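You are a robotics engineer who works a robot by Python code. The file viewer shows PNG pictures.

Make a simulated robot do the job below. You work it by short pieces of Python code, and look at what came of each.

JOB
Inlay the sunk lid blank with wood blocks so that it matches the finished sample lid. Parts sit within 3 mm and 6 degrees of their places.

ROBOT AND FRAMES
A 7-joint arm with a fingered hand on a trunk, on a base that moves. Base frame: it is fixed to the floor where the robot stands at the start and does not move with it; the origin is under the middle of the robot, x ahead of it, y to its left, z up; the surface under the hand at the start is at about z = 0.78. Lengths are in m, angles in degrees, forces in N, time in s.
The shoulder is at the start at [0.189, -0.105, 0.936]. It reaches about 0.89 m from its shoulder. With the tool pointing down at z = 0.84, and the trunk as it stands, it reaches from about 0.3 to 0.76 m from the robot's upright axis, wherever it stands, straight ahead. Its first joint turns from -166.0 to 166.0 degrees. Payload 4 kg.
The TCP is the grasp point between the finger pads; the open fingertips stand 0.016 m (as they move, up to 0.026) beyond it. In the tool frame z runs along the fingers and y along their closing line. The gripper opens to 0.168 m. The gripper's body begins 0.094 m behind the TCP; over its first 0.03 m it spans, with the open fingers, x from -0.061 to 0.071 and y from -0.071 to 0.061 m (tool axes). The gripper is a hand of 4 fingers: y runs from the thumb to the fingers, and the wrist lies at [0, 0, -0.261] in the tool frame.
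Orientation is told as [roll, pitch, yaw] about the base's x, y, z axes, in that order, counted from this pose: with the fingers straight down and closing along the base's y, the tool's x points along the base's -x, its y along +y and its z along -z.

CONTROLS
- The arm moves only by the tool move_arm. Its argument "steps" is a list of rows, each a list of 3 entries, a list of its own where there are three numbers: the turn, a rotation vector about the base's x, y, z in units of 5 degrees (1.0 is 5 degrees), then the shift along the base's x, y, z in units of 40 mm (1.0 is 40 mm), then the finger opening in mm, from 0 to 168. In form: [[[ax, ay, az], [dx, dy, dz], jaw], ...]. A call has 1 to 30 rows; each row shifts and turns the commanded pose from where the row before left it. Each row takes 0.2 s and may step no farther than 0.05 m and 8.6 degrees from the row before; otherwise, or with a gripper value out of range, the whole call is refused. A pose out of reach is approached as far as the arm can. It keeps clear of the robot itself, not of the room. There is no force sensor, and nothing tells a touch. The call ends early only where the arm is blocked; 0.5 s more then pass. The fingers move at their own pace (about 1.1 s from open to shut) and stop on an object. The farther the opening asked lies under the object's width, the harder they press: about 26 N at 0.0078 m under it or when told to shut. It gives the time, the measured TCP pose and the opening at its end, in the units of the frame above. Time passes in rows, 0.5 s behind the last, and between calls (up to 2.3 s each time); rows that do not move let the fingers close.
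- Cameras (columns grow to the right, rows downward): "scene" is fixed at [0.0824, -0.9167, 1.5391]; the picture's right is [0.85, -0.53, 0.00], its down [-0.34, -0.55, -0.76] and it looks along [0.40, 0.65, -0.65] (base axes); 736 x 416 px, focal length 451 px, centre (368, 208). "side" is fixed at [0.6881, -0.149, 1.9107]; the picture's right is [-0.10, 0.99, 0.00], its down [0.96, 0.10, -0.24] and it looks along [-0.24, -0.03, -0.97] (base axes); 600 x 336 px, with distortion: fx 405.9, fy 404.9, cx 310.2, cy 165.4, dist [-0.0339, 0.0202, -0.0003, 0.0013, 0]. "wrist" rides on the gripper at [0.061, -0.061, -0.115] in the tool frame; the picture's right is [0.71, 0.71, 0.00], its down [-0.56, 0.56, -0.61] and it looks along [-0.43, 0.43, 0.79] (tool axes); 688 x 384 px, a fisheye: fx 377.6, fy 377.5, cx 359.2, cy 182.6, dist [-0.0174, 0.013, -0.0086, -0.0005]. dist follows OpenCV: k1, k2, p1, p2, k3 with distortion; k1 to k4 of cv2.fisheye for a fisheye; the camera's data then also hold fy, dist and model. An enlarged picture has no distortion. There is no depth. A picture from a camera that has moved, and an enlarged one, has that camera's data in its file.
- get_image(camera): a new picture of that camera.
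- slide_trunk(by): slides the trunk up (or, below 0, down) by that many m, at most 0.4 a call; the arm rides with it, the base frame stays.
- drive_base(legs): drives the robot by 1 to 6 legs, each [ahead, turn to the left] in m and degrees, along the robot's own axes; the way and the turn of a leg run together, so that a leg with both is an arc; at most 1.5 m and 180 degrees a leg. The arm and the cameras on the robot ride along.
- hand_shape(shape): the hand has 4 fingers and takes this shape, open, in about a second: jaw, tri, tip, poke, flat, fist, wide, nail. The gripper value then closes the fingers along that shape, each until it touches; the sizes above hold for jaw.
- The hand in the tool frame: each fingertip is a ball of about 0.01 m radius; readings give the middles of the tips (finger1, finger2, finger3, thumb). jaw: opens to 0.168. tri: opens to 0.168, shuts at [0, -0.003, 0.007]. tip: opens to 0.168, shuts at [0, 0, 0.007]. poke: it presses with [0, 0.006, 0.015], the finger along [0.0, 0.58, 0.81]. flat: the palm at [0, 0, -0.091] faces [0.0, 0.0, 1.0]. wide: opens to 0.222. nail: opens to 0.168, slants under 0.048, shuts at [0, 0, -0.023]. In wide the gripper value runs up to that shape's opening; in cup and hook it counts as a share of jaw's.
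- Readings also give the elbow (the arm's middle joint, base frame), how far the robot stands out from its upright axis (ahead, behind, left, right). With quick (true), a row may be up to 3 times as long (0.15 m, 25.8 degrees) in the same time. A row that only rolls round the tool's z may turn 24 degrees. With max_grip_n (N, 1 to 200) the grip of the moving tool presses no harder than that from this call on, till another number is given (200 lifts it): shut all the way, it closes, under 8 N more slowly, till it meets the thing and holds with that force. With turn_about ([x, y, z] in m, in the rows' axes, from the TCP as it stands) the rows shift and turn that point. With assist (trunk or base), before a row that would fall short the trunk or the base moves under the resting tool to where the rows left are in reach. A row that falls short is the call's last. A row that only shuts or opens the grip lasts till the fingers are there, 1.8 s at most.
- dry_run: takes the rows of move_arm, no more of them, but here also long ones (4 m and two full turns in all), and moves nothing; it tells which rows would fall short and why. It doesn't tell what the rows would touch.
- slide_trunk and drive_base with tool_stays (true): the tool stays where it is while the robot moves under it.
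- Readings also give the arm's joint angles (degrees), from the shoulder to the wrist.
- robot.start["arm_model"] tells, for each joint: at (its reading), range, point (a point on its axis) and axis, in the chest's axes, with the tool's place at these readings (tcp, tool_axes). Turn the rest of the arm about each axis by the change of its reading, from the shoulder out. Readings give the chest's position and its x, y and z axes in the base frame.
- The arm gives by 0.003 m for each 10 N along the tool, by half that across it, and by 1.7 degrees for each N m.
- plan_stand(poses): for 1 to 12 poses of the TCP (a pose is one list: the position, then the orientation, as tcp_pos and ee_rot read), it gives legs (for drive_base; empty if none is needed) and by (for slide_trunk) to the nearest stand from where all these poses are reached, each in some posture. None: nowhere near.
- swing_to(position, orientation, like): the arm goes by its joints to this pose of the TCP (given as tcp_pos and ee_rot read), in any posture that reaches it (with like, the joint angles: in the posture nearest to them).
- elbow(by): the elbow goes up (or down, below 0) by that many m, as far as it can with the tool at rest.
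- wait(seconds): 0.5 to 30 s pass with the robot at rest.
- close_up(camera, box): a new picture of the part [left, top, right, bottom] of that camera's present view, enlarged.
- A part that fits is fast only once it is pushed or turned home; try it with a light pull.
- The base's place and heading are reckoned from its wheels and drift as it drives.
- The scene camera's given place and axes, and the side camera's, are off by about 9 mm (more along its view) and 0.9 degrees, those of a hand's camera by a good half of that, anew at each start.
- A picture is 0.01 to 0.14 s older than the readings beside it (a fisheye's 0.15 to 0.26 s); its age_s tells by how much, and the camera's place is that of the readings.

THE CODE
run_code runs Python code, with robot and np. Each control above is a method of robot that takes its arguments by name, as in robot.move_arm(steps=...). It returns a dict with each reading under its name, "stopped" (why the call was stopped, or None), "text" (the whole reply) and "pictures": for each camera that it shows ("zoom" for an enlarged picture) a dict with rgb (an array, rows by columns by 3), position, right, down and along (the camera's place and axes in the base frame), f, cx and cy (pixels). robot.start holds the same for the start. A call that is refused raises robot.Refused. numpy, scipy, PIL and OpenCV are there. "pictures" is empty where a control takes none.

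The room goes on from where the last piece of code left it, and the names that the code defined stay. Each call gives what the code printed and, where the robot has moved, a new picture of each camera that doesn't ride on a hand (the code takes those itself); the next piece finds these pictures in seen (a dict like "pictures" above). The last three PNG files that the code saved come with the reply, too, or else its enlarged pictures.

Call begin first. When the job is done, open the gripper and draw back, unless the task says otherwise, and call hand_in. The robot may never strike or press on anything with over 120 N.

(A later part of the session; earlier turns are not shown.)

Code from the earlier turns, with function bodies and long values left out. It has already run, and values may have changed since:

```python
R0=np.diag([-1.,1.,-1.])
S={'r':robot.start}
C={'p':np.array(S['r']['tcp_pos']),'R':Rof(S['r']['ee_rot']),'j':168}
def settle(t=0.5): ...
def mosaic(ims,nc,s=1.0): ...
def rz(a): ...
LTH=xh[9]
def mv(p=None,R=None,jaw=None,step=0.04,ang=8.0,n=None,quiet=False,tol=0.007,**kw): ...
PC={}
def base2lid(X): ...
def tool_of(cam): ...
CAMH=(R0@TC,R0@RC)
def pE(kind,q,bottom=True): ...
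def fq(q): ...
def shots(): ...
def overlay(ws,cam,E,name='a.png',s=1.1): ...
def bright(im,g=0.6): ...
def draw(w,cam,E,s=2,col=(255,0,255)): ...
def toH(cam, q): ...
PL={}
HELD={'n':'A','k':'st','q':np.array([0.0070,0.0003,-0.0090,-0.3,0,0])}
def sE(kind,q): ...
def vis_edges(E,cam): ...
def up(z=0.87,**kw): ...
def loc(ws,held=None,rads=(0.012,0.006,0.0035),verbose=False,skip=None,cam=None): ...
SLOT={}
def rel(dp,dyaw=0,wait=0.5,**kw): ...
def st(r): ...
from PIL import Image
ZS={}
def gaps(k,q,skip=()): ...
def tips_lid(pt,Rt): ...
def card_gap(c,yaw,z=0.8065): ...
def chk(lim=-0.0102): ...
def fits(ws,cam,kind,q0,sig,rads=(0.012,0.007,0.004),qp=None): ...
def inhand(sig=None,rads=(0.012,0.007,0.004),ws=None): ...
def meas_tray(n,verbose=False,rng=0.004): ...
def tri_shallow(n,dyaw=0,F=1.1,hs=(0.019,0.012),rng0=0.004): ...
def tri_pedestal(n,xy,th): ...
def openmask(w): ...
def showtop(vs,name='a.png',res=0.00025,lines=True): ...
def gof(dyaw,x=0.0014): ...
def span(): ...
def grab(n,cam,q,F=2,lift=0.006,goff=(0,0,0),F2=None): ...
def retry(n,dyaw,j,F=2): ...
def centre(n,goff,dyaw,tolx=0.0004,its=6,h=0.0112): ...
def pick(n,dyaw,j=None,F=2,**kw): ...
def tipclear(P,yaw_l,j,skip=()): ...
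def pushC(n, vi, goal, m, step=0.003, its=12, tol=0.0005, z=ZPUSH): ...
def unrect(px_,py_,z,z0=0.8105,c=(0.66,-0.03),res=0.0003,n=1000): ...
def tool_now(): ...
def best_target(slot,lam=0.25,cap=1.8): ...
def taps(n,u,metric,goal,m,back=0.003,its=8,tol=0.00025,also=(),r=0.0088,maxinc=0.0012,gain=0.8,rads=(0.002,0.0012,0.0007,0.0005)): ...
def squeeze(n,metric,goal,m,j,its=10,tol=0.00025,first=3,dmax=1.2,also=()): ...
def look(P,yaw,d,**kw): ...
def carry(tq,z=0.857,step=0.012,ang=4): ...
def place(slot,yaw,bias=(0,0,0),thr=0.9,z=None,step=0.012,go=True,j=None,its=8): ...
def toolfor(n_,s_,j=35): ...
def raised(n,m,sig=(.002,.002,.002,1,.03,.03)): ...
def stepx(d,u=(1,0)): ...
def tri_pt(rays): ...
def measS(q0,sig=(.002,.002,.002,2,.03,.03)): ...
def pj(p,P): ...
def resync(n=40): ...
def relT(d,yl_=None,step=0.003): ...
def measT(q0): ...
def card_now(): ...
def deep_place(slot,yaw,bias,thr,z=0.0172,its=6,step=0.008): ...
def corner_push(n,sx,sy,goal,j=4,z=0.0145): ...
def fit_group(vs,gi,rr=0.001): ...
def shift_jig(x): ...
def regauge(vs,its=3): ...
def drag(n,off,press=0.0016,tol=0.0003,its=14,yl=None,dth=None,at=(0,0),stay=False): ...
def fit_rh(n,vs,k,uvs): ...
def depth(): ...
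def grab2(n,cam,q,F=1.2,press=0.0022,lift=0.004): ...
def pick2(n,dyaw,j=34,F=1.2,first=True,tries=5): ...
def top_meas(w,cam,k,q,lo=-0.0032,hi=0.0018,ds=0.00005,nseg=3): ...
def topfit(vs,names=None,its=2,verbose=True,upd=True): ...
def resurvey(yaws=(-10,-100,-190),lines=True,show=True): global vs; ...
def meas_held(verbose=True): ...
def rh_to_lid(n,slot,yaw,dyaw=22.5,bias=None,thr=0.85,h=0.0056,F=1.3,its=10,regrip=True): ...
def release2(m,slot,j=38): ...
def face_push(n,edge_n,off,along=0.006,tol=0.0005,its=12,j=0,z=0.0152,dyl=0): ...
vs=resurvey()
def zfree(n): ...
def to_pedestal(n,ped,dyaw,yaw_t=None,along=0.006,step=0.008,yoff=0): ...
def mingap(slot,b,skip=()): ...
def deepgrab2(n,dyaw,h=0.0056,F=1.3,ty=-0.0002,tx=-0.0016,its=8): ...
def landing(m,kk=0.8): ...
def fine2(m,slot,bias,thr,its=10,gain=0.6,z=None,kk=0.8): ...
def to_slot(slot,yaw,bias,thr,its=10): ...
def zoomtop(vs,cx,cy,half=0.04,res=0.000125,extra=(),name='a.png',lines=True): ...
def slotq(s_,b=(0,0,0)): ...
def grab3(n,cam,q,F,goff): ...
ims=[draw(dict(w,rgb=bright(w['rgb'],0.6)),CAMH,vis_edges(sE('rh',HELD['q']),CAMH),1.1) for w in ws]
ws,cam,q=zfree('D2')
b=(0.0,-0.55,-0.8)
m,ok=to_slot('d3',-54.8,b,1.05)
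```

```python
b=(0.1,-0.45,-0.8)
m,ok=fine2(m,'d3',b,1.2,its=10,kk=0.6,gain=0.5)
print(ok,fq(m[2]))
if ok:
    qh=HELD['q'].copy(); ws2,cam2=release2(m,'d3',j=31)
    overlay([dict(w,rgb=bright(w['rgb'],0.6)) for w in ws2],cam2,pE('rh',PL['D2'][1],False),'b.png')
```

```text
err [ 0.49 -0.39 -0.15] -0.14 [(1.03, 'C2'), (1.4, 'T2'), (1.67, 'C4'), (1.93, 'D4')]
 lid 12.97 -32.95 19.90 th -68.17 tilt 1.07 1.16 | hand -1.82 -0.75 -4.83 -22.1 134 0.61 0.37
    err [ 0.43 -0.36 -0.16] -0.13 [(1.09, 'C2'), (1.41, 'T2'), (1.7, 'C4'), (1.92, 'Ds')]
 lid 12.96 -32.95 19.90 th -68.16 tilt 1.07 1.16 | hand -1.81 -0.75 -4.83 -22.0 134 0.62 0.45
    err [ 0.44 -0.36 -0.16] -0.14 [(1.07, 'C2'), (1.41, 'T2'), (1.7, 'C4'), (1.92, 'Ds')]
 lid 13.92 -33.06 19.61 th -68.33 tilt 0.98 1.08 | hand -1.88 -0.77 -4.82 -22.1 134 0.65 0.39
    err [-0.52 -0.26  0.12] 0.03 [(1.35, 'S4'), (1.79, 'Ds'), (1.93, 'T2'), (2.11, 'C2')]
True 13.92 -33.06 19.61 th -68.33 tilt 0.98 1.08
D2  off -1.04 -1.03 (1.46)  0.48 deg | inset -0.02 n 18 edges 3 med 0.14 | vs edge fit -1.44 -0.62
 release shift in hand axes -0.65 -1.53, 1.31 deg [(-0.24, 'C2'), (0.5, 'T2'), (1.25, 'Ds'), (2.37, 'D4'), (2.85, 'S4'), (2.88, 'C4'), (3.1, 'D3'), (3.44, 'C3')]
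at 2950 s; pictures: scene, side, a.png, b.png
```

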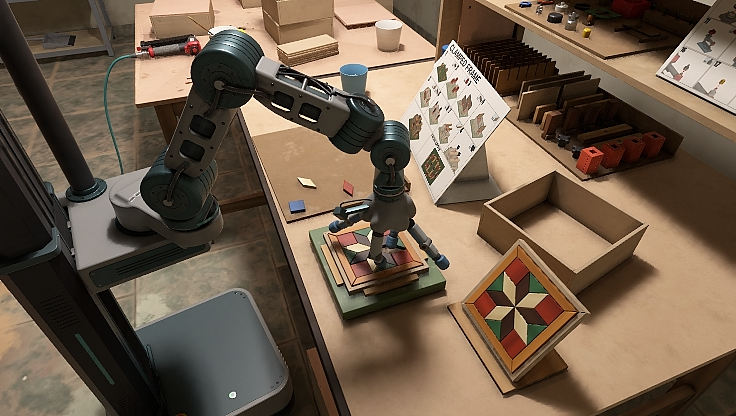

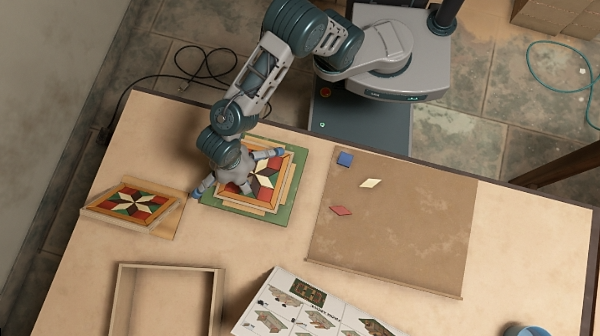

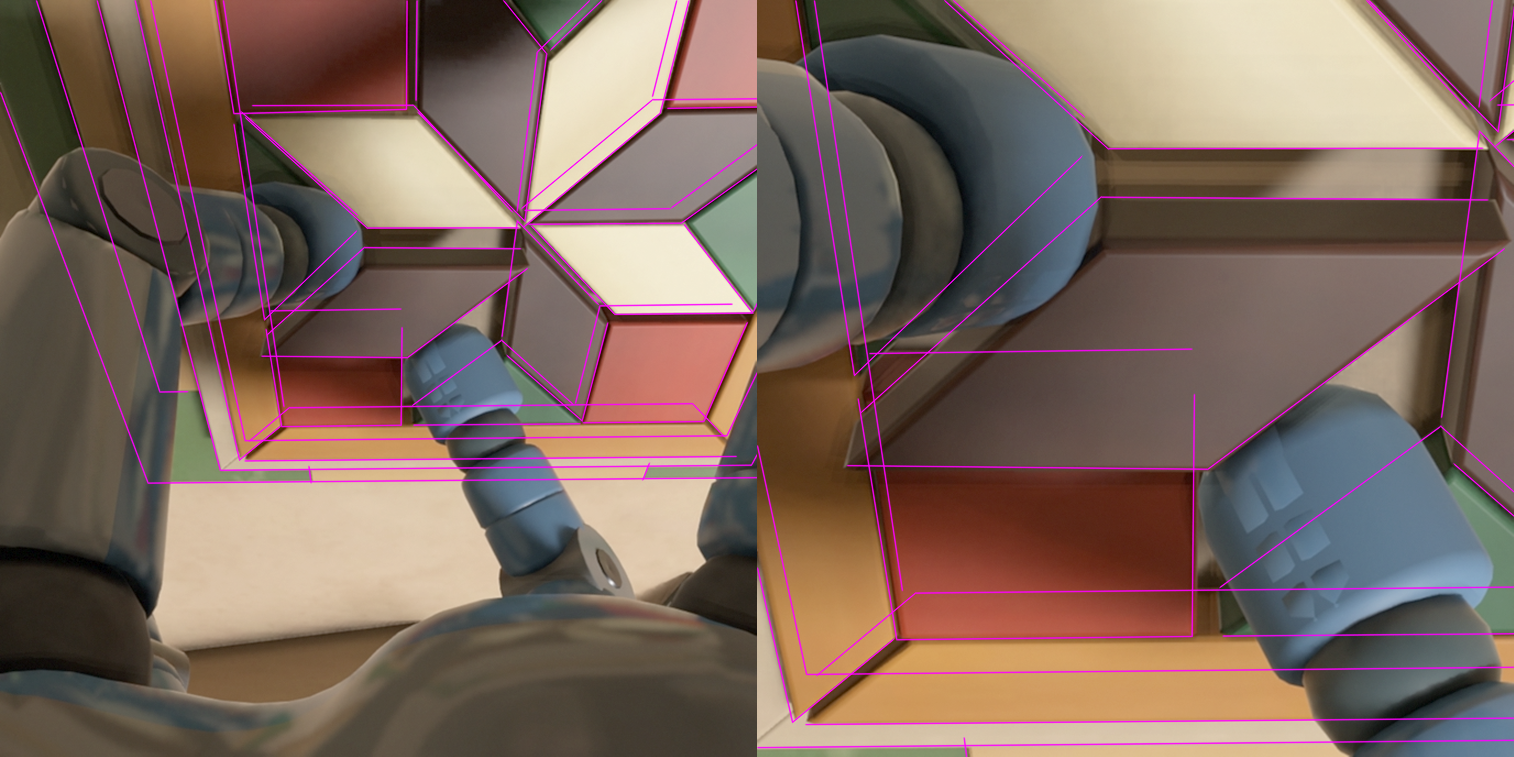

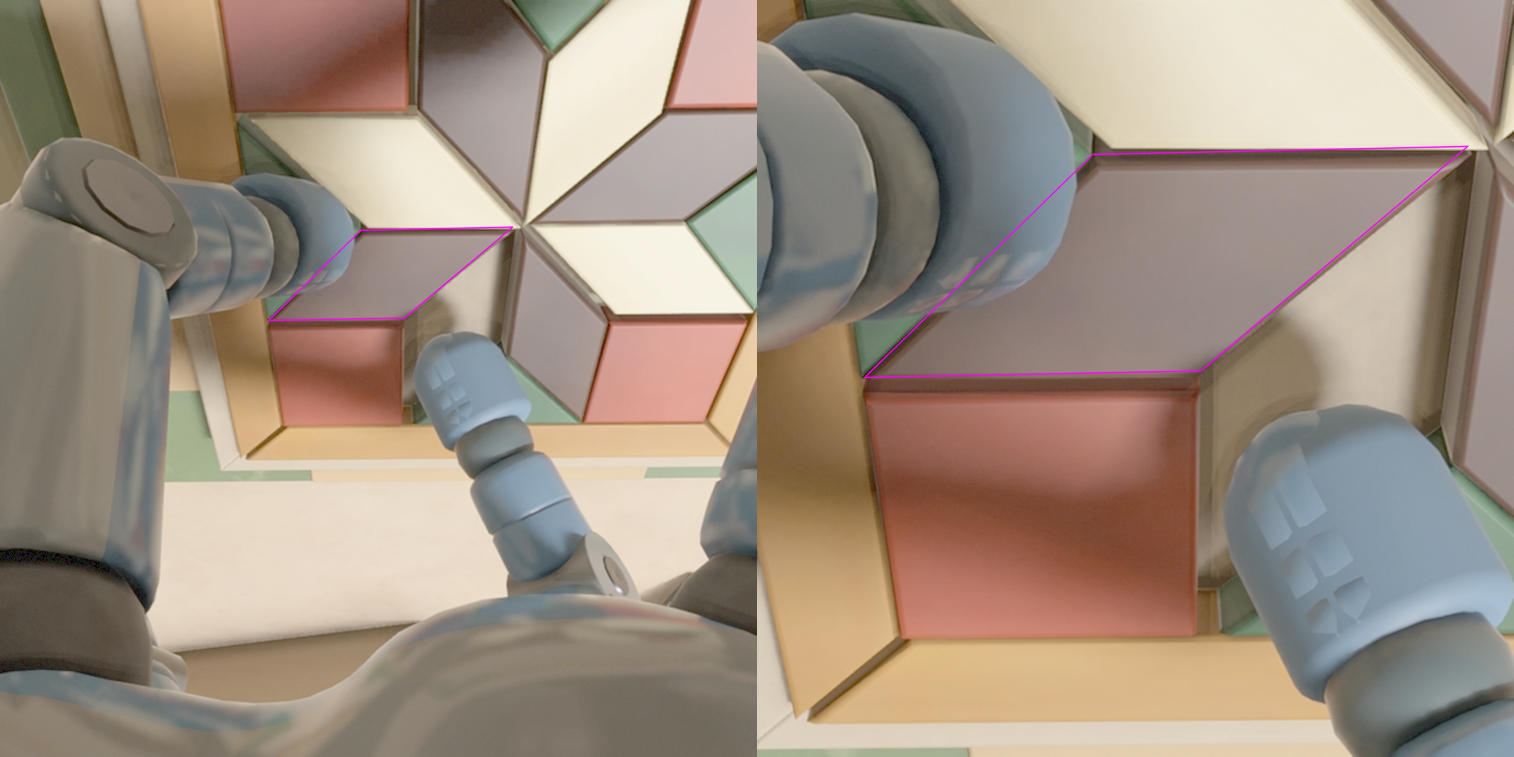

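```python
resurvey(show=False)
bc=best_target('c3',cap=2.4)
zoomtop(vs,0.03,-0.028,extra=[slotq('c3',bc)])
```

```text
A   top -0.15 -0.70 (0.72) -0.13 | edge -0.17 -0.73 (0.75) -0.14
B   top  0.42  0.51 (0.66) -0.12 | edge  0.29  0.39 (0.48) -0.10
S1  top -0.26  0.12 (0.29) -0.25 | edge -0.53  0.10 (0.54) -0.06
T1  top -1.32  0.61 (1.45)  0.05 | edge -0.76  0.45 (0.88) -0.01
D4  top -0.54  0.22 (0.58)  0.42 | edge -0.42  0.04 (0.42) -0.31
Ds  top  0.44 -0.67 (0.80) -0.12 | edge  0.74 -0.43 (0.85) -0.13
T2  top  0.07 -1.29 (1.30)  0.19 | edge -0.06 -1.06 (1.06) -0.19
T3  top -0.73  0.83 (1.11) -0.09 | edge -1.00  0.78 (1.27)  0.26
S2  top -0.92 -0.75 (1.18)  0.09 | edge -1.10 -1.00 (1.48) -0.11
C4  top  0.53 -0.29 (0.61)  0.65 | edge  0.40 -0.17 (0.44)  0.27
Cs  top  0.62  0.20 (0.65) -0.08 | edge  0.45  0.54 (0.70) -0.18
S3  top  0.97 -0.13 (0.98) -0.09 | edge  0.68  0.11 (0.69) -0.06
S4  top  0.91 -1.16 (1.48)  0.24 | edge  1.14 -1.20 (1.65) -0.04
T4  top  1.08  0.99 (1.46) -0.14 | edge  2.16 -0.18 (2.16) -0.22
D3  top -1.08  0.64 (1.26)  0.65 | edge -0.98  0.58 (1.14)  0.38
C2  top -0.37  0.89 (0.97) -0.97 | edge -0.28  0.98 (1.02) -0.84
C3  top -1.32  1.08 (1.71) -0.08 | edge -1.35  0.80 (1.57) -0.64
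D1  top  1.43  0.59 (1.55)  0.38 | edge  0.08  0.36 (0.37) -0.33
D2  top  0.08 -1.90 (1.91) -0.30 | edge -0.29 -1.29 (1.32) -0.47
c3 ('cream',) bias [ 0.32 -0.47  0.25] [(1.64, 'C4'), (1.72, 'S4'), (1.73, 'Cs'), (1.75, 'D2'), (1.8, 'C2'), (1.92, 'D1'), (2.33, 'T4'), (2.46, 'D4'), (3.78, 'D3')]
at 2960 s; pictures: scene, side, a.png
```

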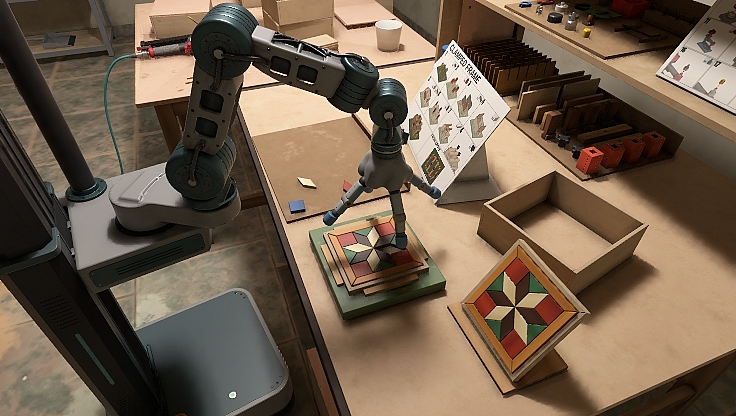

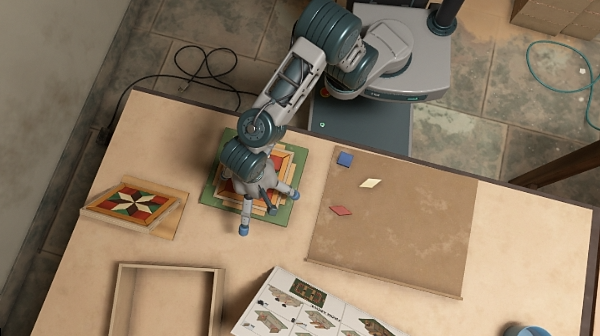

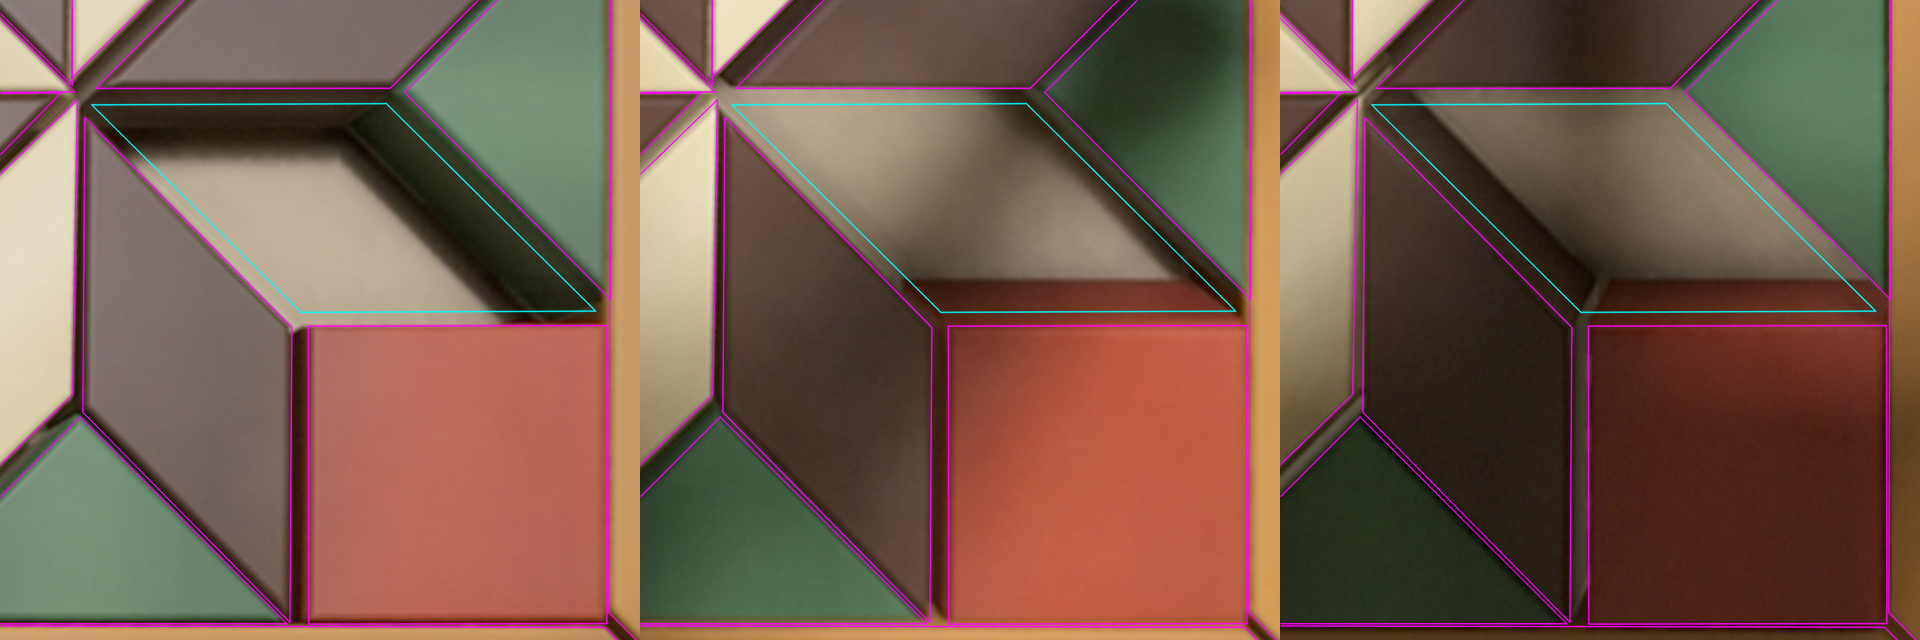

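```python
PL['T4'][1][:2]=SLOT['T4'][:2]+np.array([1.12,1.0])/1000
for yw in (-56.7,-101.7):
    for sg in (1,-1):
        p=np.array([0.523,-0.087,0.82])+rz(yw)@[sg*0.122,0,0]; print(yw,p.round(3),(base2lid(p)*1000).round(0))
```

```text
-56.7 [ 0.59  -0.189  0.82 ] [112. 167.  -2.]
-56.7 [0.456 0.015 0.82 ] [-55. 345.  -2.]
-101.7 [ 0.498 -0.206  0.82 ] [ 25. 134.  -2.]
-101.7 [0.548 0.032 0.82 ] [ 33. 378.  -2.]
at 2960 s; pictures: none, as the robot has not moved
```

```python
print(card_gap(np.array([0.523,-0.087]),-56.7,0.816),card_gap(np.array([0.523,-0.087]),-101.7,0.813))
up(0.89)
pick2('C1',22.5)
ws=shots(); overlay(ws,CAMH,vis_edges(sE('rh',HELD['q']),CAMH))
```

```text
[272, 108, 261, 110, 271, 152, 297] [199, 177, 194, 174, 218, 202, 279]
clear [(37.0, 'blue'), (83.1, 'redr')] yaw -44.8
resync [1.3 0.4 0.5] [ 0.   -0.07 -0.17]
 tool in piece [-0.31 -0.08 11.39] 0.34 z 0.8094 164 0.8
 tool in piece [ 0.06 -0.37  9.31] 0.18 z 0.8073 170 0.81
 tool in piece [-0.23 -0.01  9.05] 0.18 z 0.8071 168 0.83
 shut t 2976.2 w 24.3 f2 22.1 5.5 th -20.9 7.9 f1 122.1 -10.4 f3 -119.5 -8.6 z 0.8061 -1.54 -0.12 -8.37 th -22.26 tilt 0.57 0.15 0.98
   t 2979.4 w 24.4 f2 22.1 5.5 th -20.9 7.9 f1 122.1 -10.4 f3 -119.5 -8.6 z 0.8073 -1.52 0.03 -8.41 th -22.19 tilt 0.24 0.30 131 0.99
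   t 2980.9 w 24.4 f2 22.1 5.5 th -20.9 7.9 f1 122.1 -10.4 f3 -119.5 -8.6 z 0.8118 -1.56 0.10 -8.51 th -22.31 tilt 0.26 0.04 131 0.98
   t 2981.9 w 24.4 f2 22.1 5.5 th -20.9 7.9 f1 122.1 -10.4 f3 -119.5 -8.6 z 0.8118 -1.57 0.14 -8.58 th -22.40 tilt 0.23 -0.14 131 0.98
at 2982 s; pictures: scene, side, a.png
```

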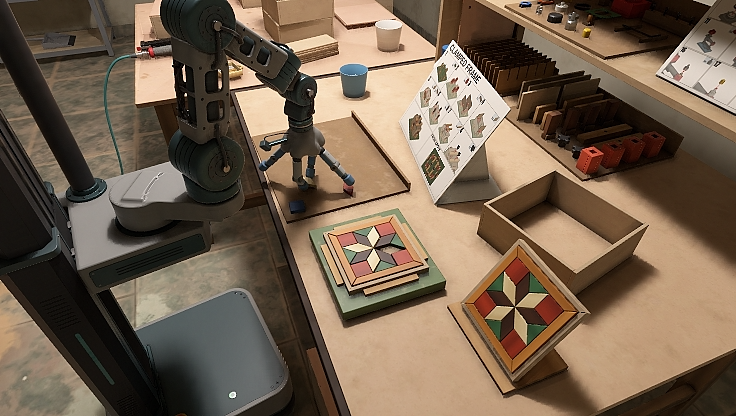

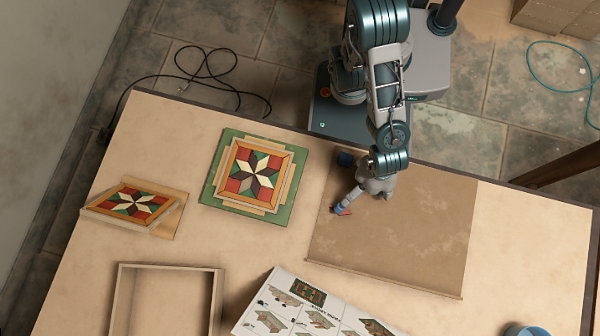

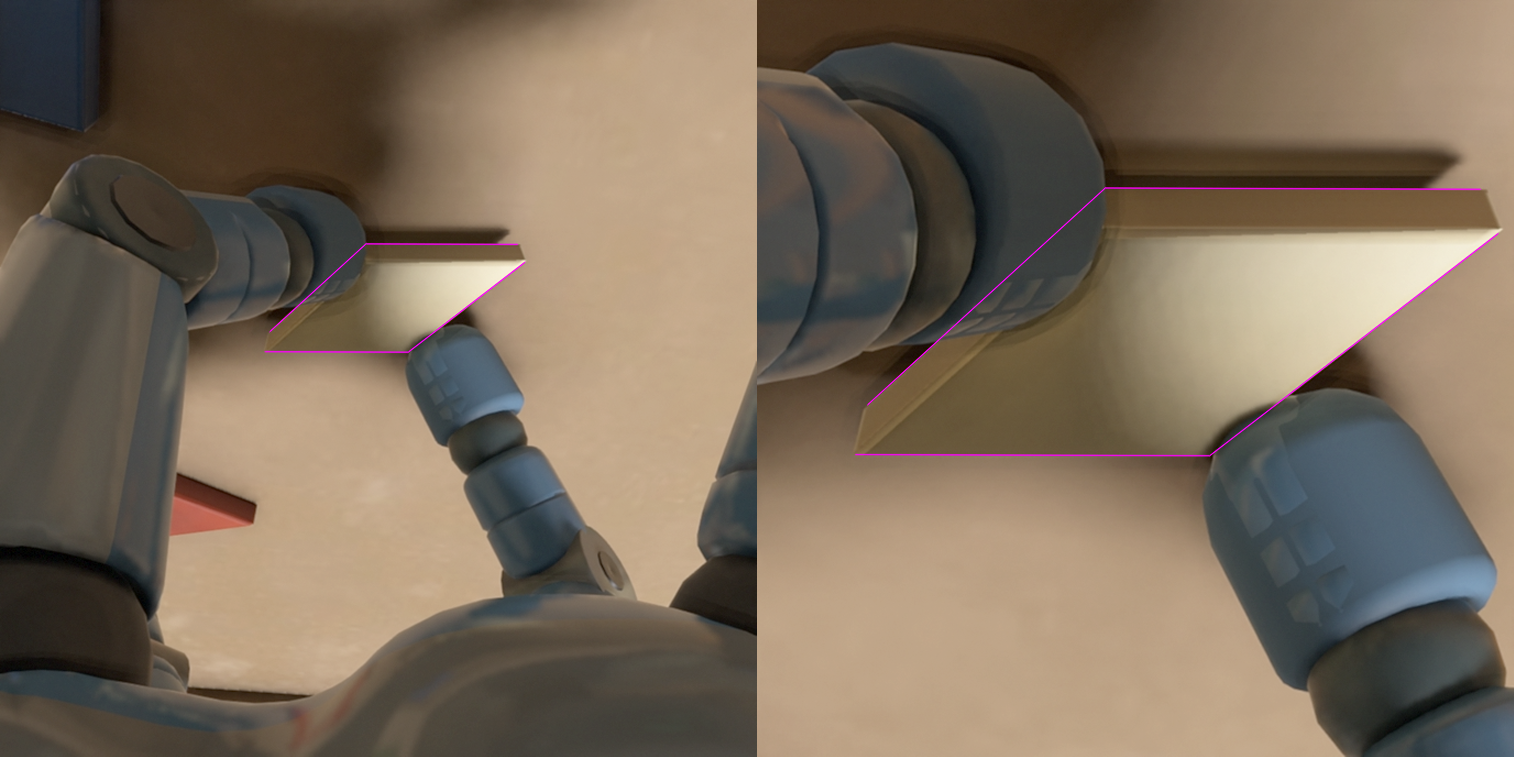

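```python
to_pedestal('C1','redr',22.5,along=0.0,yoff=45)
ZS['C1']=0.8085
ws,cam,q=zfree('C1'); print(C['yaw'])
```

```text
t 2986.8 w 24.4 f2 22.1 5.5 th -20.9 7.9 f1 122.1 -10.4 f3 -119.5 -8.6 z 0.8177 -1.72 -0.13 -8.15 th -22.36 tilt 0.72 -0.26 132 0.98
  held 521.86 -89.98 810.05 th -78.86 tilt 0.36 -0.84
   t 2987.8 w 24.4 f2 22.1 5.5 th -20.9 7.9 f1 122.1 -10.4 f3 -119.5 -8.6 z 0.8182 -1.69 -0.16 -8.12 th -22.25 tilt 0.83 -0.08 134 0.96
down 524.44 -85.63 809.31 th -78.78 tilt 0.22 -0.61 t 2989.0 w 24.5 f2 20.8 6.2 th -20.9 7.9 f1 122.1 -10.4 f3 -119.5 -8.6 z 0.8168
525.84 -85.43 807.31 th -78.46 tilt -0.00 -0.00 {'n': 162, 'med': 0.71, 'inl': 0.56, 'mag': 11.7}
yaw -57.0 525.02 -85.70 808.51 th -78.82 tilt -0.00 -0.00 0.43 | free 524.60 -85.69 809.19 th -78.84 tilt -0.00 -0.00 {'n': 162, 'med': 0.28, 'inl': 1.0, 'mag': 11.5} tool z 0.8161
-56.98256692287437
at 2991 s; pictures: scene, side, a.png
```

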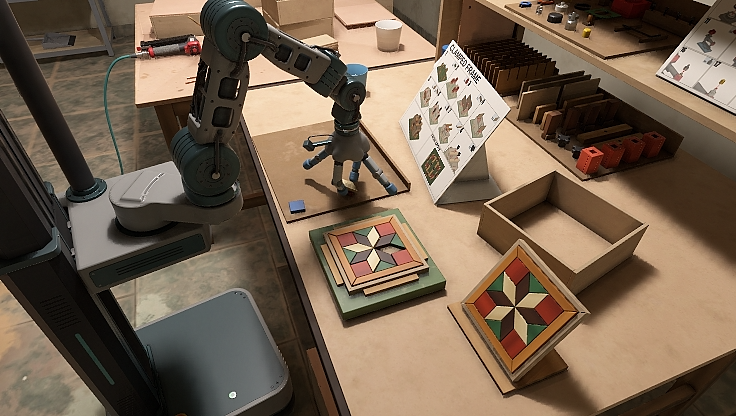

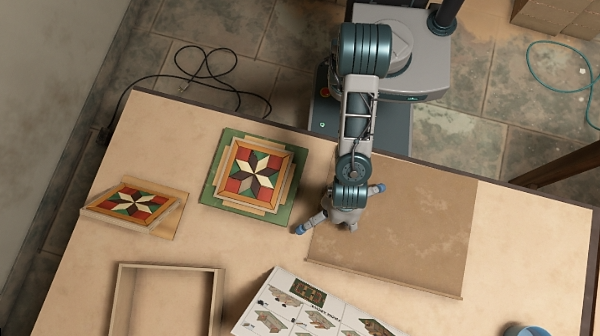

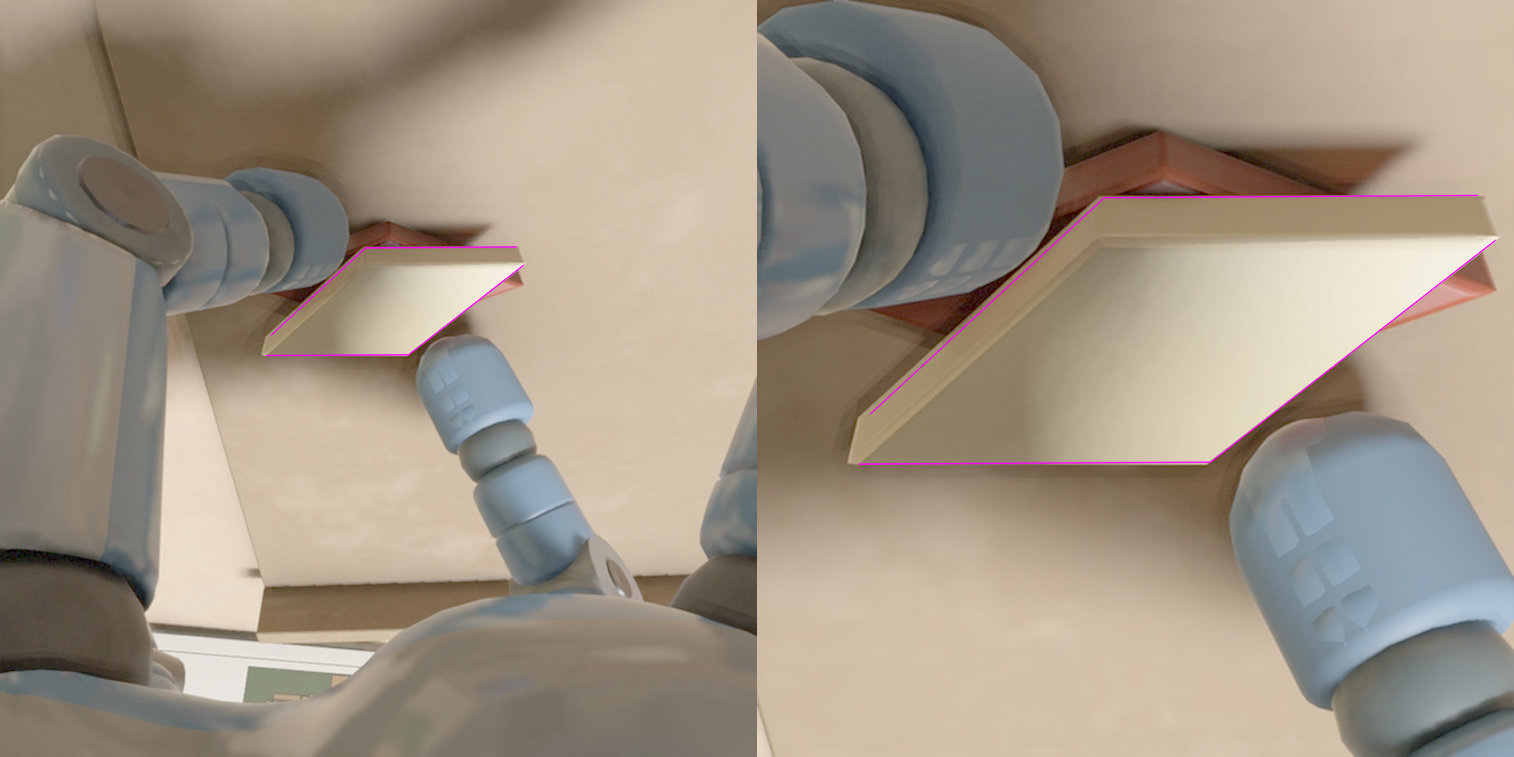

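```python
ZS['C1']=0.8087
rel([0,0,0.012],step=0.003); rel([0,0,0],-44.5,ang=5)
ws,cam,q=zfree('C1')
ws,cam,q,pt,Rt,info=meas_tray('C1',rng=0.003); PC['C1'][1]=np.array([q[0],q[1],q[3]])
rel((q[:3]+rz(q[3])@gof(-22.5,0.0016)+[0,0,0.012]-pt)*[0.8,0.8,1],step=0.002)
deepgrab2('C1',-22.5)
```

```text
yaw -101.5 524.53 -85.79 808.70 th -78.91 tilt -0.00 0.00 0.25 | free 524.38 -85.61 809.11 th -78.91 tilt -0.00 0.00 {'n': 175, 'med': 0.19, 'inl': 0.96, 'mag': 12.3} tool z 0.8272
 block in hand -0.96 -0.41 -13.49 th 22.12 tilt -0.09 -0.14 -0.38 {'n': 181, 'med': 0.57, 'inl': 0.69, 'mag': 11.5}
 block in hand -2.44 -0.89 -5.74 th 22.16 tilt -0.11 -0.06 -0.34 {'n': 180, 'med': 0.55, 'inl': 0.72, 'mag': 11.8}
 block in hand -1.37 -1.38 -5.83 th 22.13 tilt -0.03 -0.04 -0.37 {'n': 180, 'med': 0.62, 'inl': 0.63, 'mag': 11.5}
 block in hand -2.25 -0.29 -5.18 th 22.19 tilt -0.07 -0.04 -0.31 {'n': 179, 'med': 0.33, 'inl': 0.87, 'mag': 11.6}
 shut t 3002.5 w 24.4 f2 21.6 7.2 th -21.6 7.3 f1 122.4 -10.1 f3 -120.9 -10.0 z 0.8136
    -2.50 -0.51 -3.82 th 22.32 tilt -0.98 0.49 {'n': 153, 'med': 0.26, 'inl': 0.99, 'mag': 11.3}
   t 3003.9 w 24.4 f2 21.6 7.2 th -21.6 7.3 f1 122.4 -10.1 f3 -120.9 -10.0 z 0.8177 -2.45 -0.48 -3.79 th 22.37 tilt -1.48 0.48 146 0.98
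   t 3005.2 w 24.4 f2 21.6 7.2 th -21.6 7.3 f1 122.4 -10.1 f3 -120.9 -10.0 z 0.8237 -2.40 -0.43 -3.83 th 22.38 tilt -1.81 0.43 147 0.93
   t 3009.4 w 24.4 f2 21.6 7.2 th -21.6 7.3 f1 122.4 -10.1 f3 -120.9 -10.0 z 0.8236 -1.60 0.18 -5.24 th 22.55 tilt -1.08 -0.03 152 0.86
ref -1.64 0.14 -5.42 th 22.50 tilt 0.15 -0.02 {'n': 153, 'med': 0.27, 'inl': 0.87, 'mag': 10.7}
at 3009 s; pictures: scene, side, a.png
```

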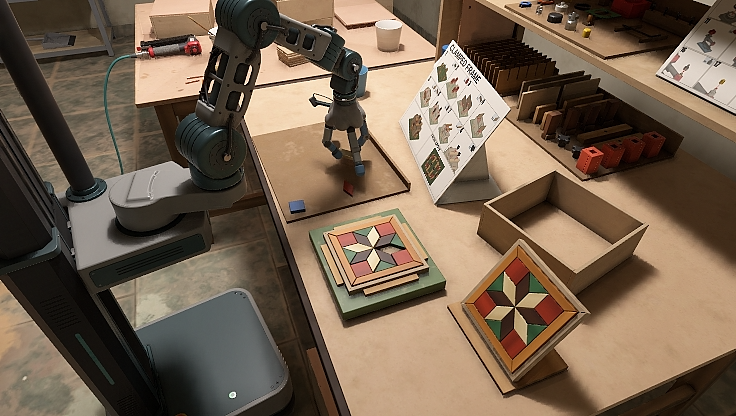

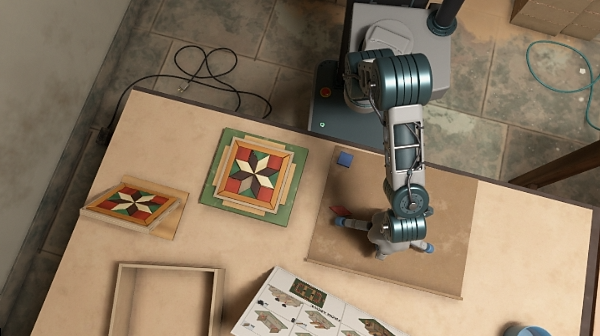

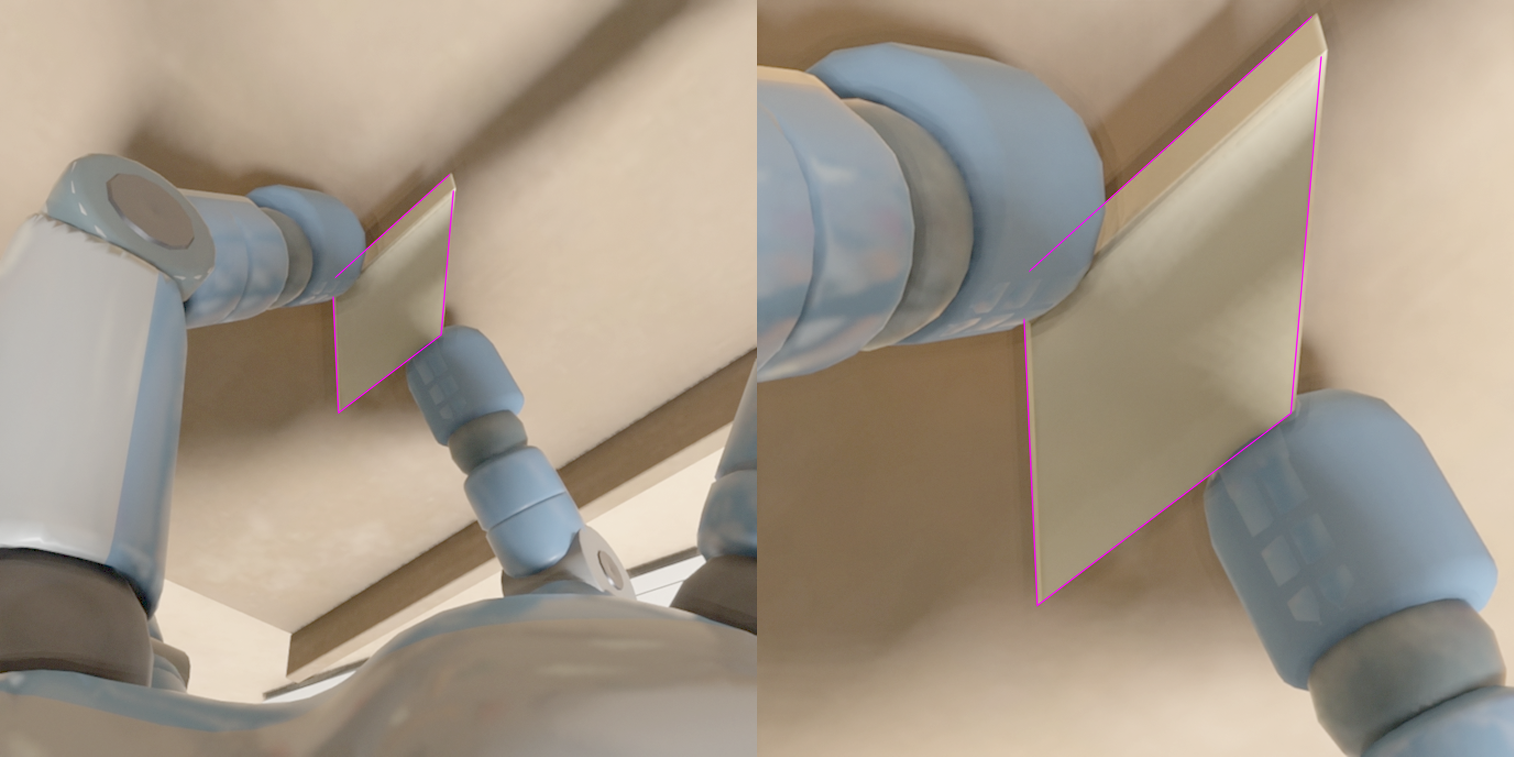

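```python
def landing(m,kk=1):
    ws,cam,q=m; Rh=tool_of(cam)[1]@R0; ql=q.copy(); ql[:2]+=(Rh@np.array([-0.00025,-0.0008,0]))[:2]; return ql
bc=best_target('c3',cap=2.4)
m,ok=to_slot('c3',-54.8,bc,1.35); print(ok,loc.info)
```

```text
c3 ('cream',) bias [ 0.31 -0.48  0.24] [(1.64, 'C4'), (1.72, 'S4'), (1.73, 'Cs'), (1.75, 'D2'), (1.8, 'C2'), (1.93, 'D1'), (2.41, 'T4'), (2.46, 'D4'), (3.77, 'D3')]
   t 3015.0 w 24.4 f2 21.6 7.2 th -21.6 7.3 f1 122.4 -10.1 f3 -120.9 -10.0 z 0.8549 -2.09 -0.11 -4.56 th 22.49 tilt -0.84 0.85 150 0.95
yaw -54.5 t 3023.9 w 24.4 f2 21.6 7.2 th -21.6 7.3 f1 122.4 -10.1 f3 -120.9 -10.0 z 0.8563
 lid 32.35 -15.97 23.52 th -22.59 tilt 0.06 -0.23 | hand -2.06 0.12 -5.28 22.1 153 0.78 0.47
 lid 32.90 -15.03 21.09 th -22.59 tilt 0.04 -0.27 | hand -2.13 0.09 -5.27 22.1 154 0.75 0.59
    err [ 0.8   1.42 -2.02] 0.33 [(0.21, 'S4'), (0.35, 'D2'), (1.09, 'C2'), (2.6, 'Cs')]
 lid 31.55 -12.99 21.68 th -22.15 tilt -0.02 -0.21 | hand -2.11 0.10 -5.28 22.1 152 0.69 0.6
    err [ 2.15 -0.61 -2.61] -0.11 [(-0.33, 'C2'), (0.61, 'D2'), (1.07, 'C4'), (1.3, 'D1')]
 lid 34.32 -14.57 18.76 th -22.11 tilt -0.00 -0.26 | hand -2.10 0.09 -5.27 22.1 154 0.69 0.62
    err [-0.62  0.97  0.32] -0.16 [(0.73, 'S4'), (1.07, 'Cs'), (1.42, 'D2'), (2.4, 'C2')]
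 lid 33.85 -13.17 18.84 th -22.14 tilt -0.20 -0.38 | hand -2.22 0.21 -5.43 22.4 154 0.85 0.22
    err [-0.15 -0.44  0.24] -0.12 [(1.27, 'C4'), (1.48, 'D1'), (1.55, 'Cs'), (1.92, 'C2')]
 lid 34.13 -13.26 18.76 th -22.11 tilt -0.18 -0.31 | hand -2.22 0.21 -5.42 22.4 154 0.88 0.22
    err [-0.43 -0.34  0.31] -0.15 [(1.27, 'Cs'), (1.38, 'C4'), (1.57, 'D1'), (1.78, 'T4')]
 lid 34.15 -13.25 18.77 th -22.11 tilt -0.19 -0.30 | hand -2.22 0.21 -5.42 22.4 154 0.88 0.21
    err [-0.45 -0.35  0.31] -0.15 [(1.25, 'Cs'), (1.37, 'C4'), (1.56, 'D1'), (1.76, 'T4')]
 lid 33.35 -14.38 18.48 th -22.12 tilt 0.01 -0.27 | hand -2.11 0.09 -5.27 22.1 153 0.66 0.61
    err [0.34 0.78 0.6 ] -0.15 [(0.87, 'D2'), (0.93, 'S4'), (1.43, 'C2'), (2.04, 'Cs')]
 lid 32.05 -12.24 20.00 th -21.89 tilt 0.03 -0.17 | hand -2.21 0.20 -5.42 22.4 152 0.84 0.27
    err [ 1.65 -1.36 -0.92] -0.37 [(0.41, 'C2'), (0.47, 'C4'), (0.54, 'D1'), (1.3, 'D4')]
 lid 35.41 -14.39 17.63 th -22.60 tilt 0.03 -0.28 | hand -2.09 0.07 -5.26 22.1 153 0.66 0.63
    err [-1.7   0.79  1.45] 0.34 [(0.1, 'Cs'), (0.83, 'S4'), (1.94, 'T4'), (2.25, 'C4')]
 lid 34.48 -14.04 18.45 th -22.58 tilt 0.04 -0.29 | hand -2.07 0.08 -5.26 22.1 153 0.67 0.63
    err [-0.78  0.44  0.63] 0.32 [(1.02, 'Cs'), (1.19, 'S4'), (1.91, 'C4'), (2.16, 'D2')]
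 lid 34.54 -14.25 19.13 th -22.10 tilt 0.04 -0.24 | hand -2.08 0.07 -5.27 22.1 154 0.68 0.6
    err [-0.84  0.65 -0.05] -0.16 [(0.85, 'Cs'), (1.05, 'S4'), (1.79, 'D2'), (2.19, 'T4')]
False {'n': 643, 'med': 0.36, 'inl': 0.72, 'dx': array([-0.88, -0.63,  0.56, -0.86,  0.62,  1.24])}
at 3036 s; pictures: scene, side, a.png
```

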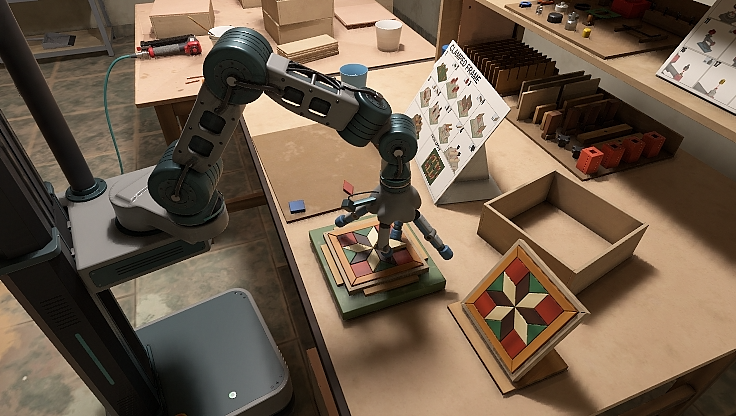

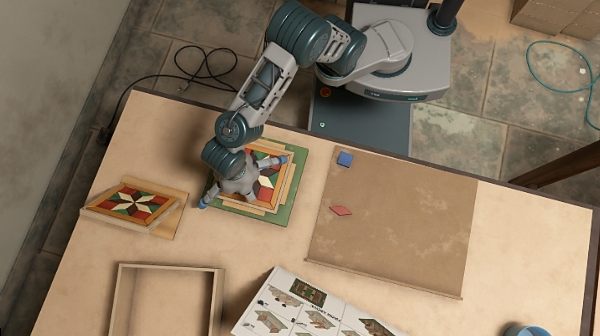

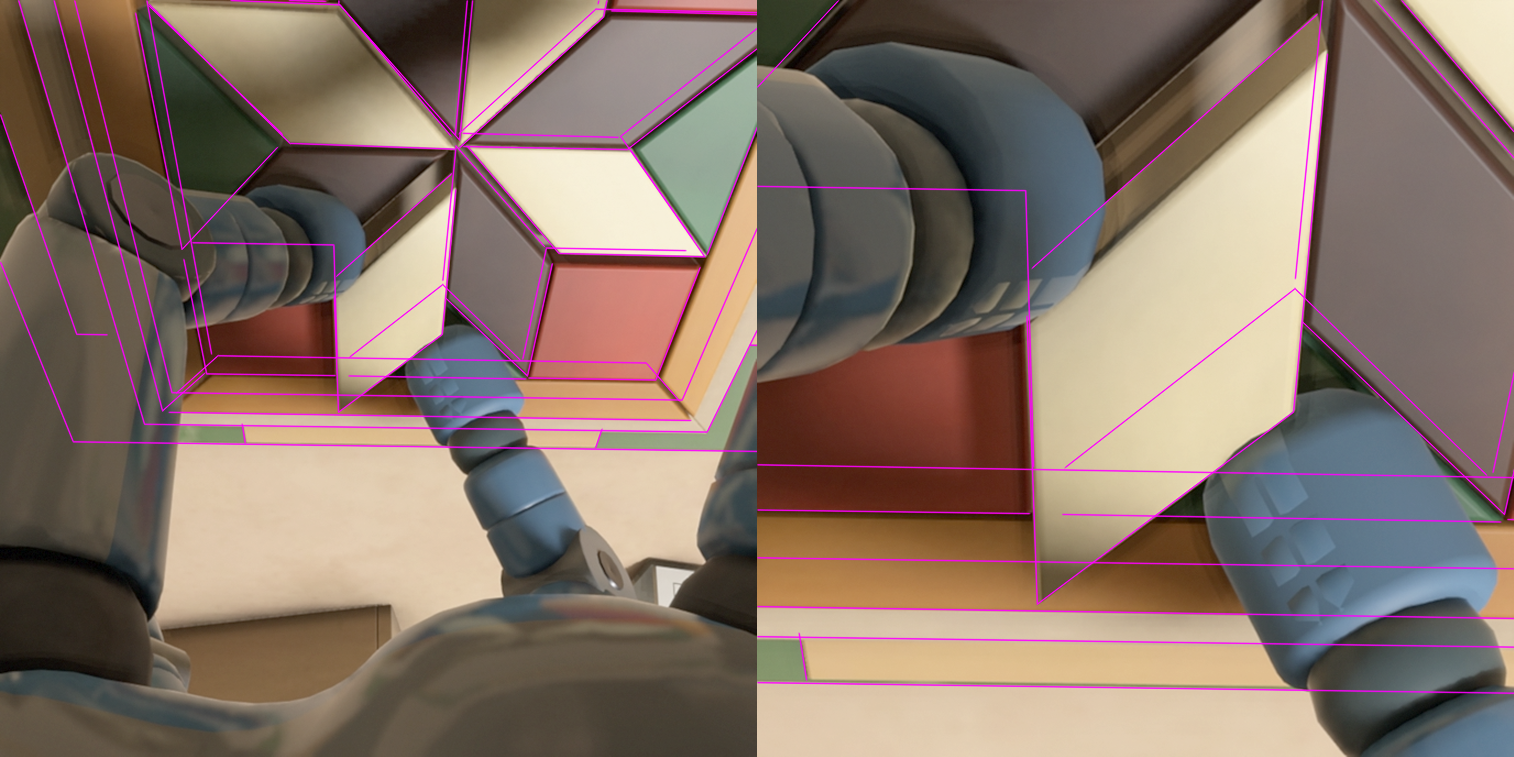

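```python
tq=np.array([0.03355,-0.01365]); ok=False
for i in range(16):
    q=m[2]; e=tq-q[:2]; g0=gaps('rh',q); g1=gaps('rh',landing(m)); print((e*1000).round(2),'z %.1f'%(q[2]*1000),g0[:2],g1[:2])
    if g0[0][0]>=1.0 and g1[0][0]>=1.25 and 0.0178<q[2]<0.0205: ok=True; break
    ez=0 if 0.0182<q[2]<0.020 else 0.0191-q[2]
    rel(rz(LTH)@np.r_[np.clip(e*0.4,-0.0005,0.0005),ez*0.4],step=0.003); m=meas_held(False)
print(ok,fq(m[2]))
if ok:
    qh=HELD['q'].copy(); ws2,cam2=release2(m,'c3',j=31)
    overlay([dict(w,rgb=bright(w['rgb'],0.8)) for w in ws2],cam2,pE('rh',PL['C1'][1],False),'b.png')
```

```text
[-0.99  0.6 ] z 19.1 [(0.12, 'Cs'), (1.39, 'T4')] [(0.85, 'Cs'), (1.05, 'S4')]
[-0.11  0.17] z 19.0 [(0.92, 'Cs'), (1.52, 'T4')] [(1.29, 'D2'), (1.46, 'S4')]
[-0.14  0.14] z 19.0 [(0.89, 'Cs'), (1.46, 'T4')] [(1.32, 'D2'), (1.49, 'S4')]
[-0.67 -0.7 ] z 18.9 [(0.4, 'Cs'), (0.59, 'T4')] [(1.13, 'Cs'), (1.18, 'C4')]
[ 1.62 -0.55] z 20.6 [(0.74, 'C4'), (0.75, 'C2')] [(0.01, 'C2'), (0.85, 'D2')]
[ 1.61 -0.71] z 20.6 [(0.64, 'C4'), (0.77, 'C2')] [(-0.01, 'C2'), (0.91, 'D2')]
[ 1.62 -0.73] z 20.6 [(0.63, 'C4'), (0.77, 'C2')] [(-0.01, 'C2'), (0.91, 'D2')]
[-0.13  0.1 ] z 18.3 [(1.01, 'Cs'), (1.39, 'C4')] [(1.57, 'S4'), (1.63, 'D2')]
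True 33.68 -13.75 18.27 th -22.26 tilt -0.09 -0.15
C1  off -2.07 -0.08 (2.07) -2.04 deg | inset -0.03 n 19 edges 4 med 0.03 | vs edge fit -3.10 0.14
 release shift in hand axes -2.32 -2.03, -2.28 deg [(0.2, 'C4'), (0.51, 'D1'), (0.51, 'D2'), (0.65, 'C2'), (0.79, 'D4'), (0.96, 'S4'), (1.54, 'D3'), (1.67, 'C3'), (3.91, 'T4')]
at 3044 s; pictures: scene, side, b.png
```

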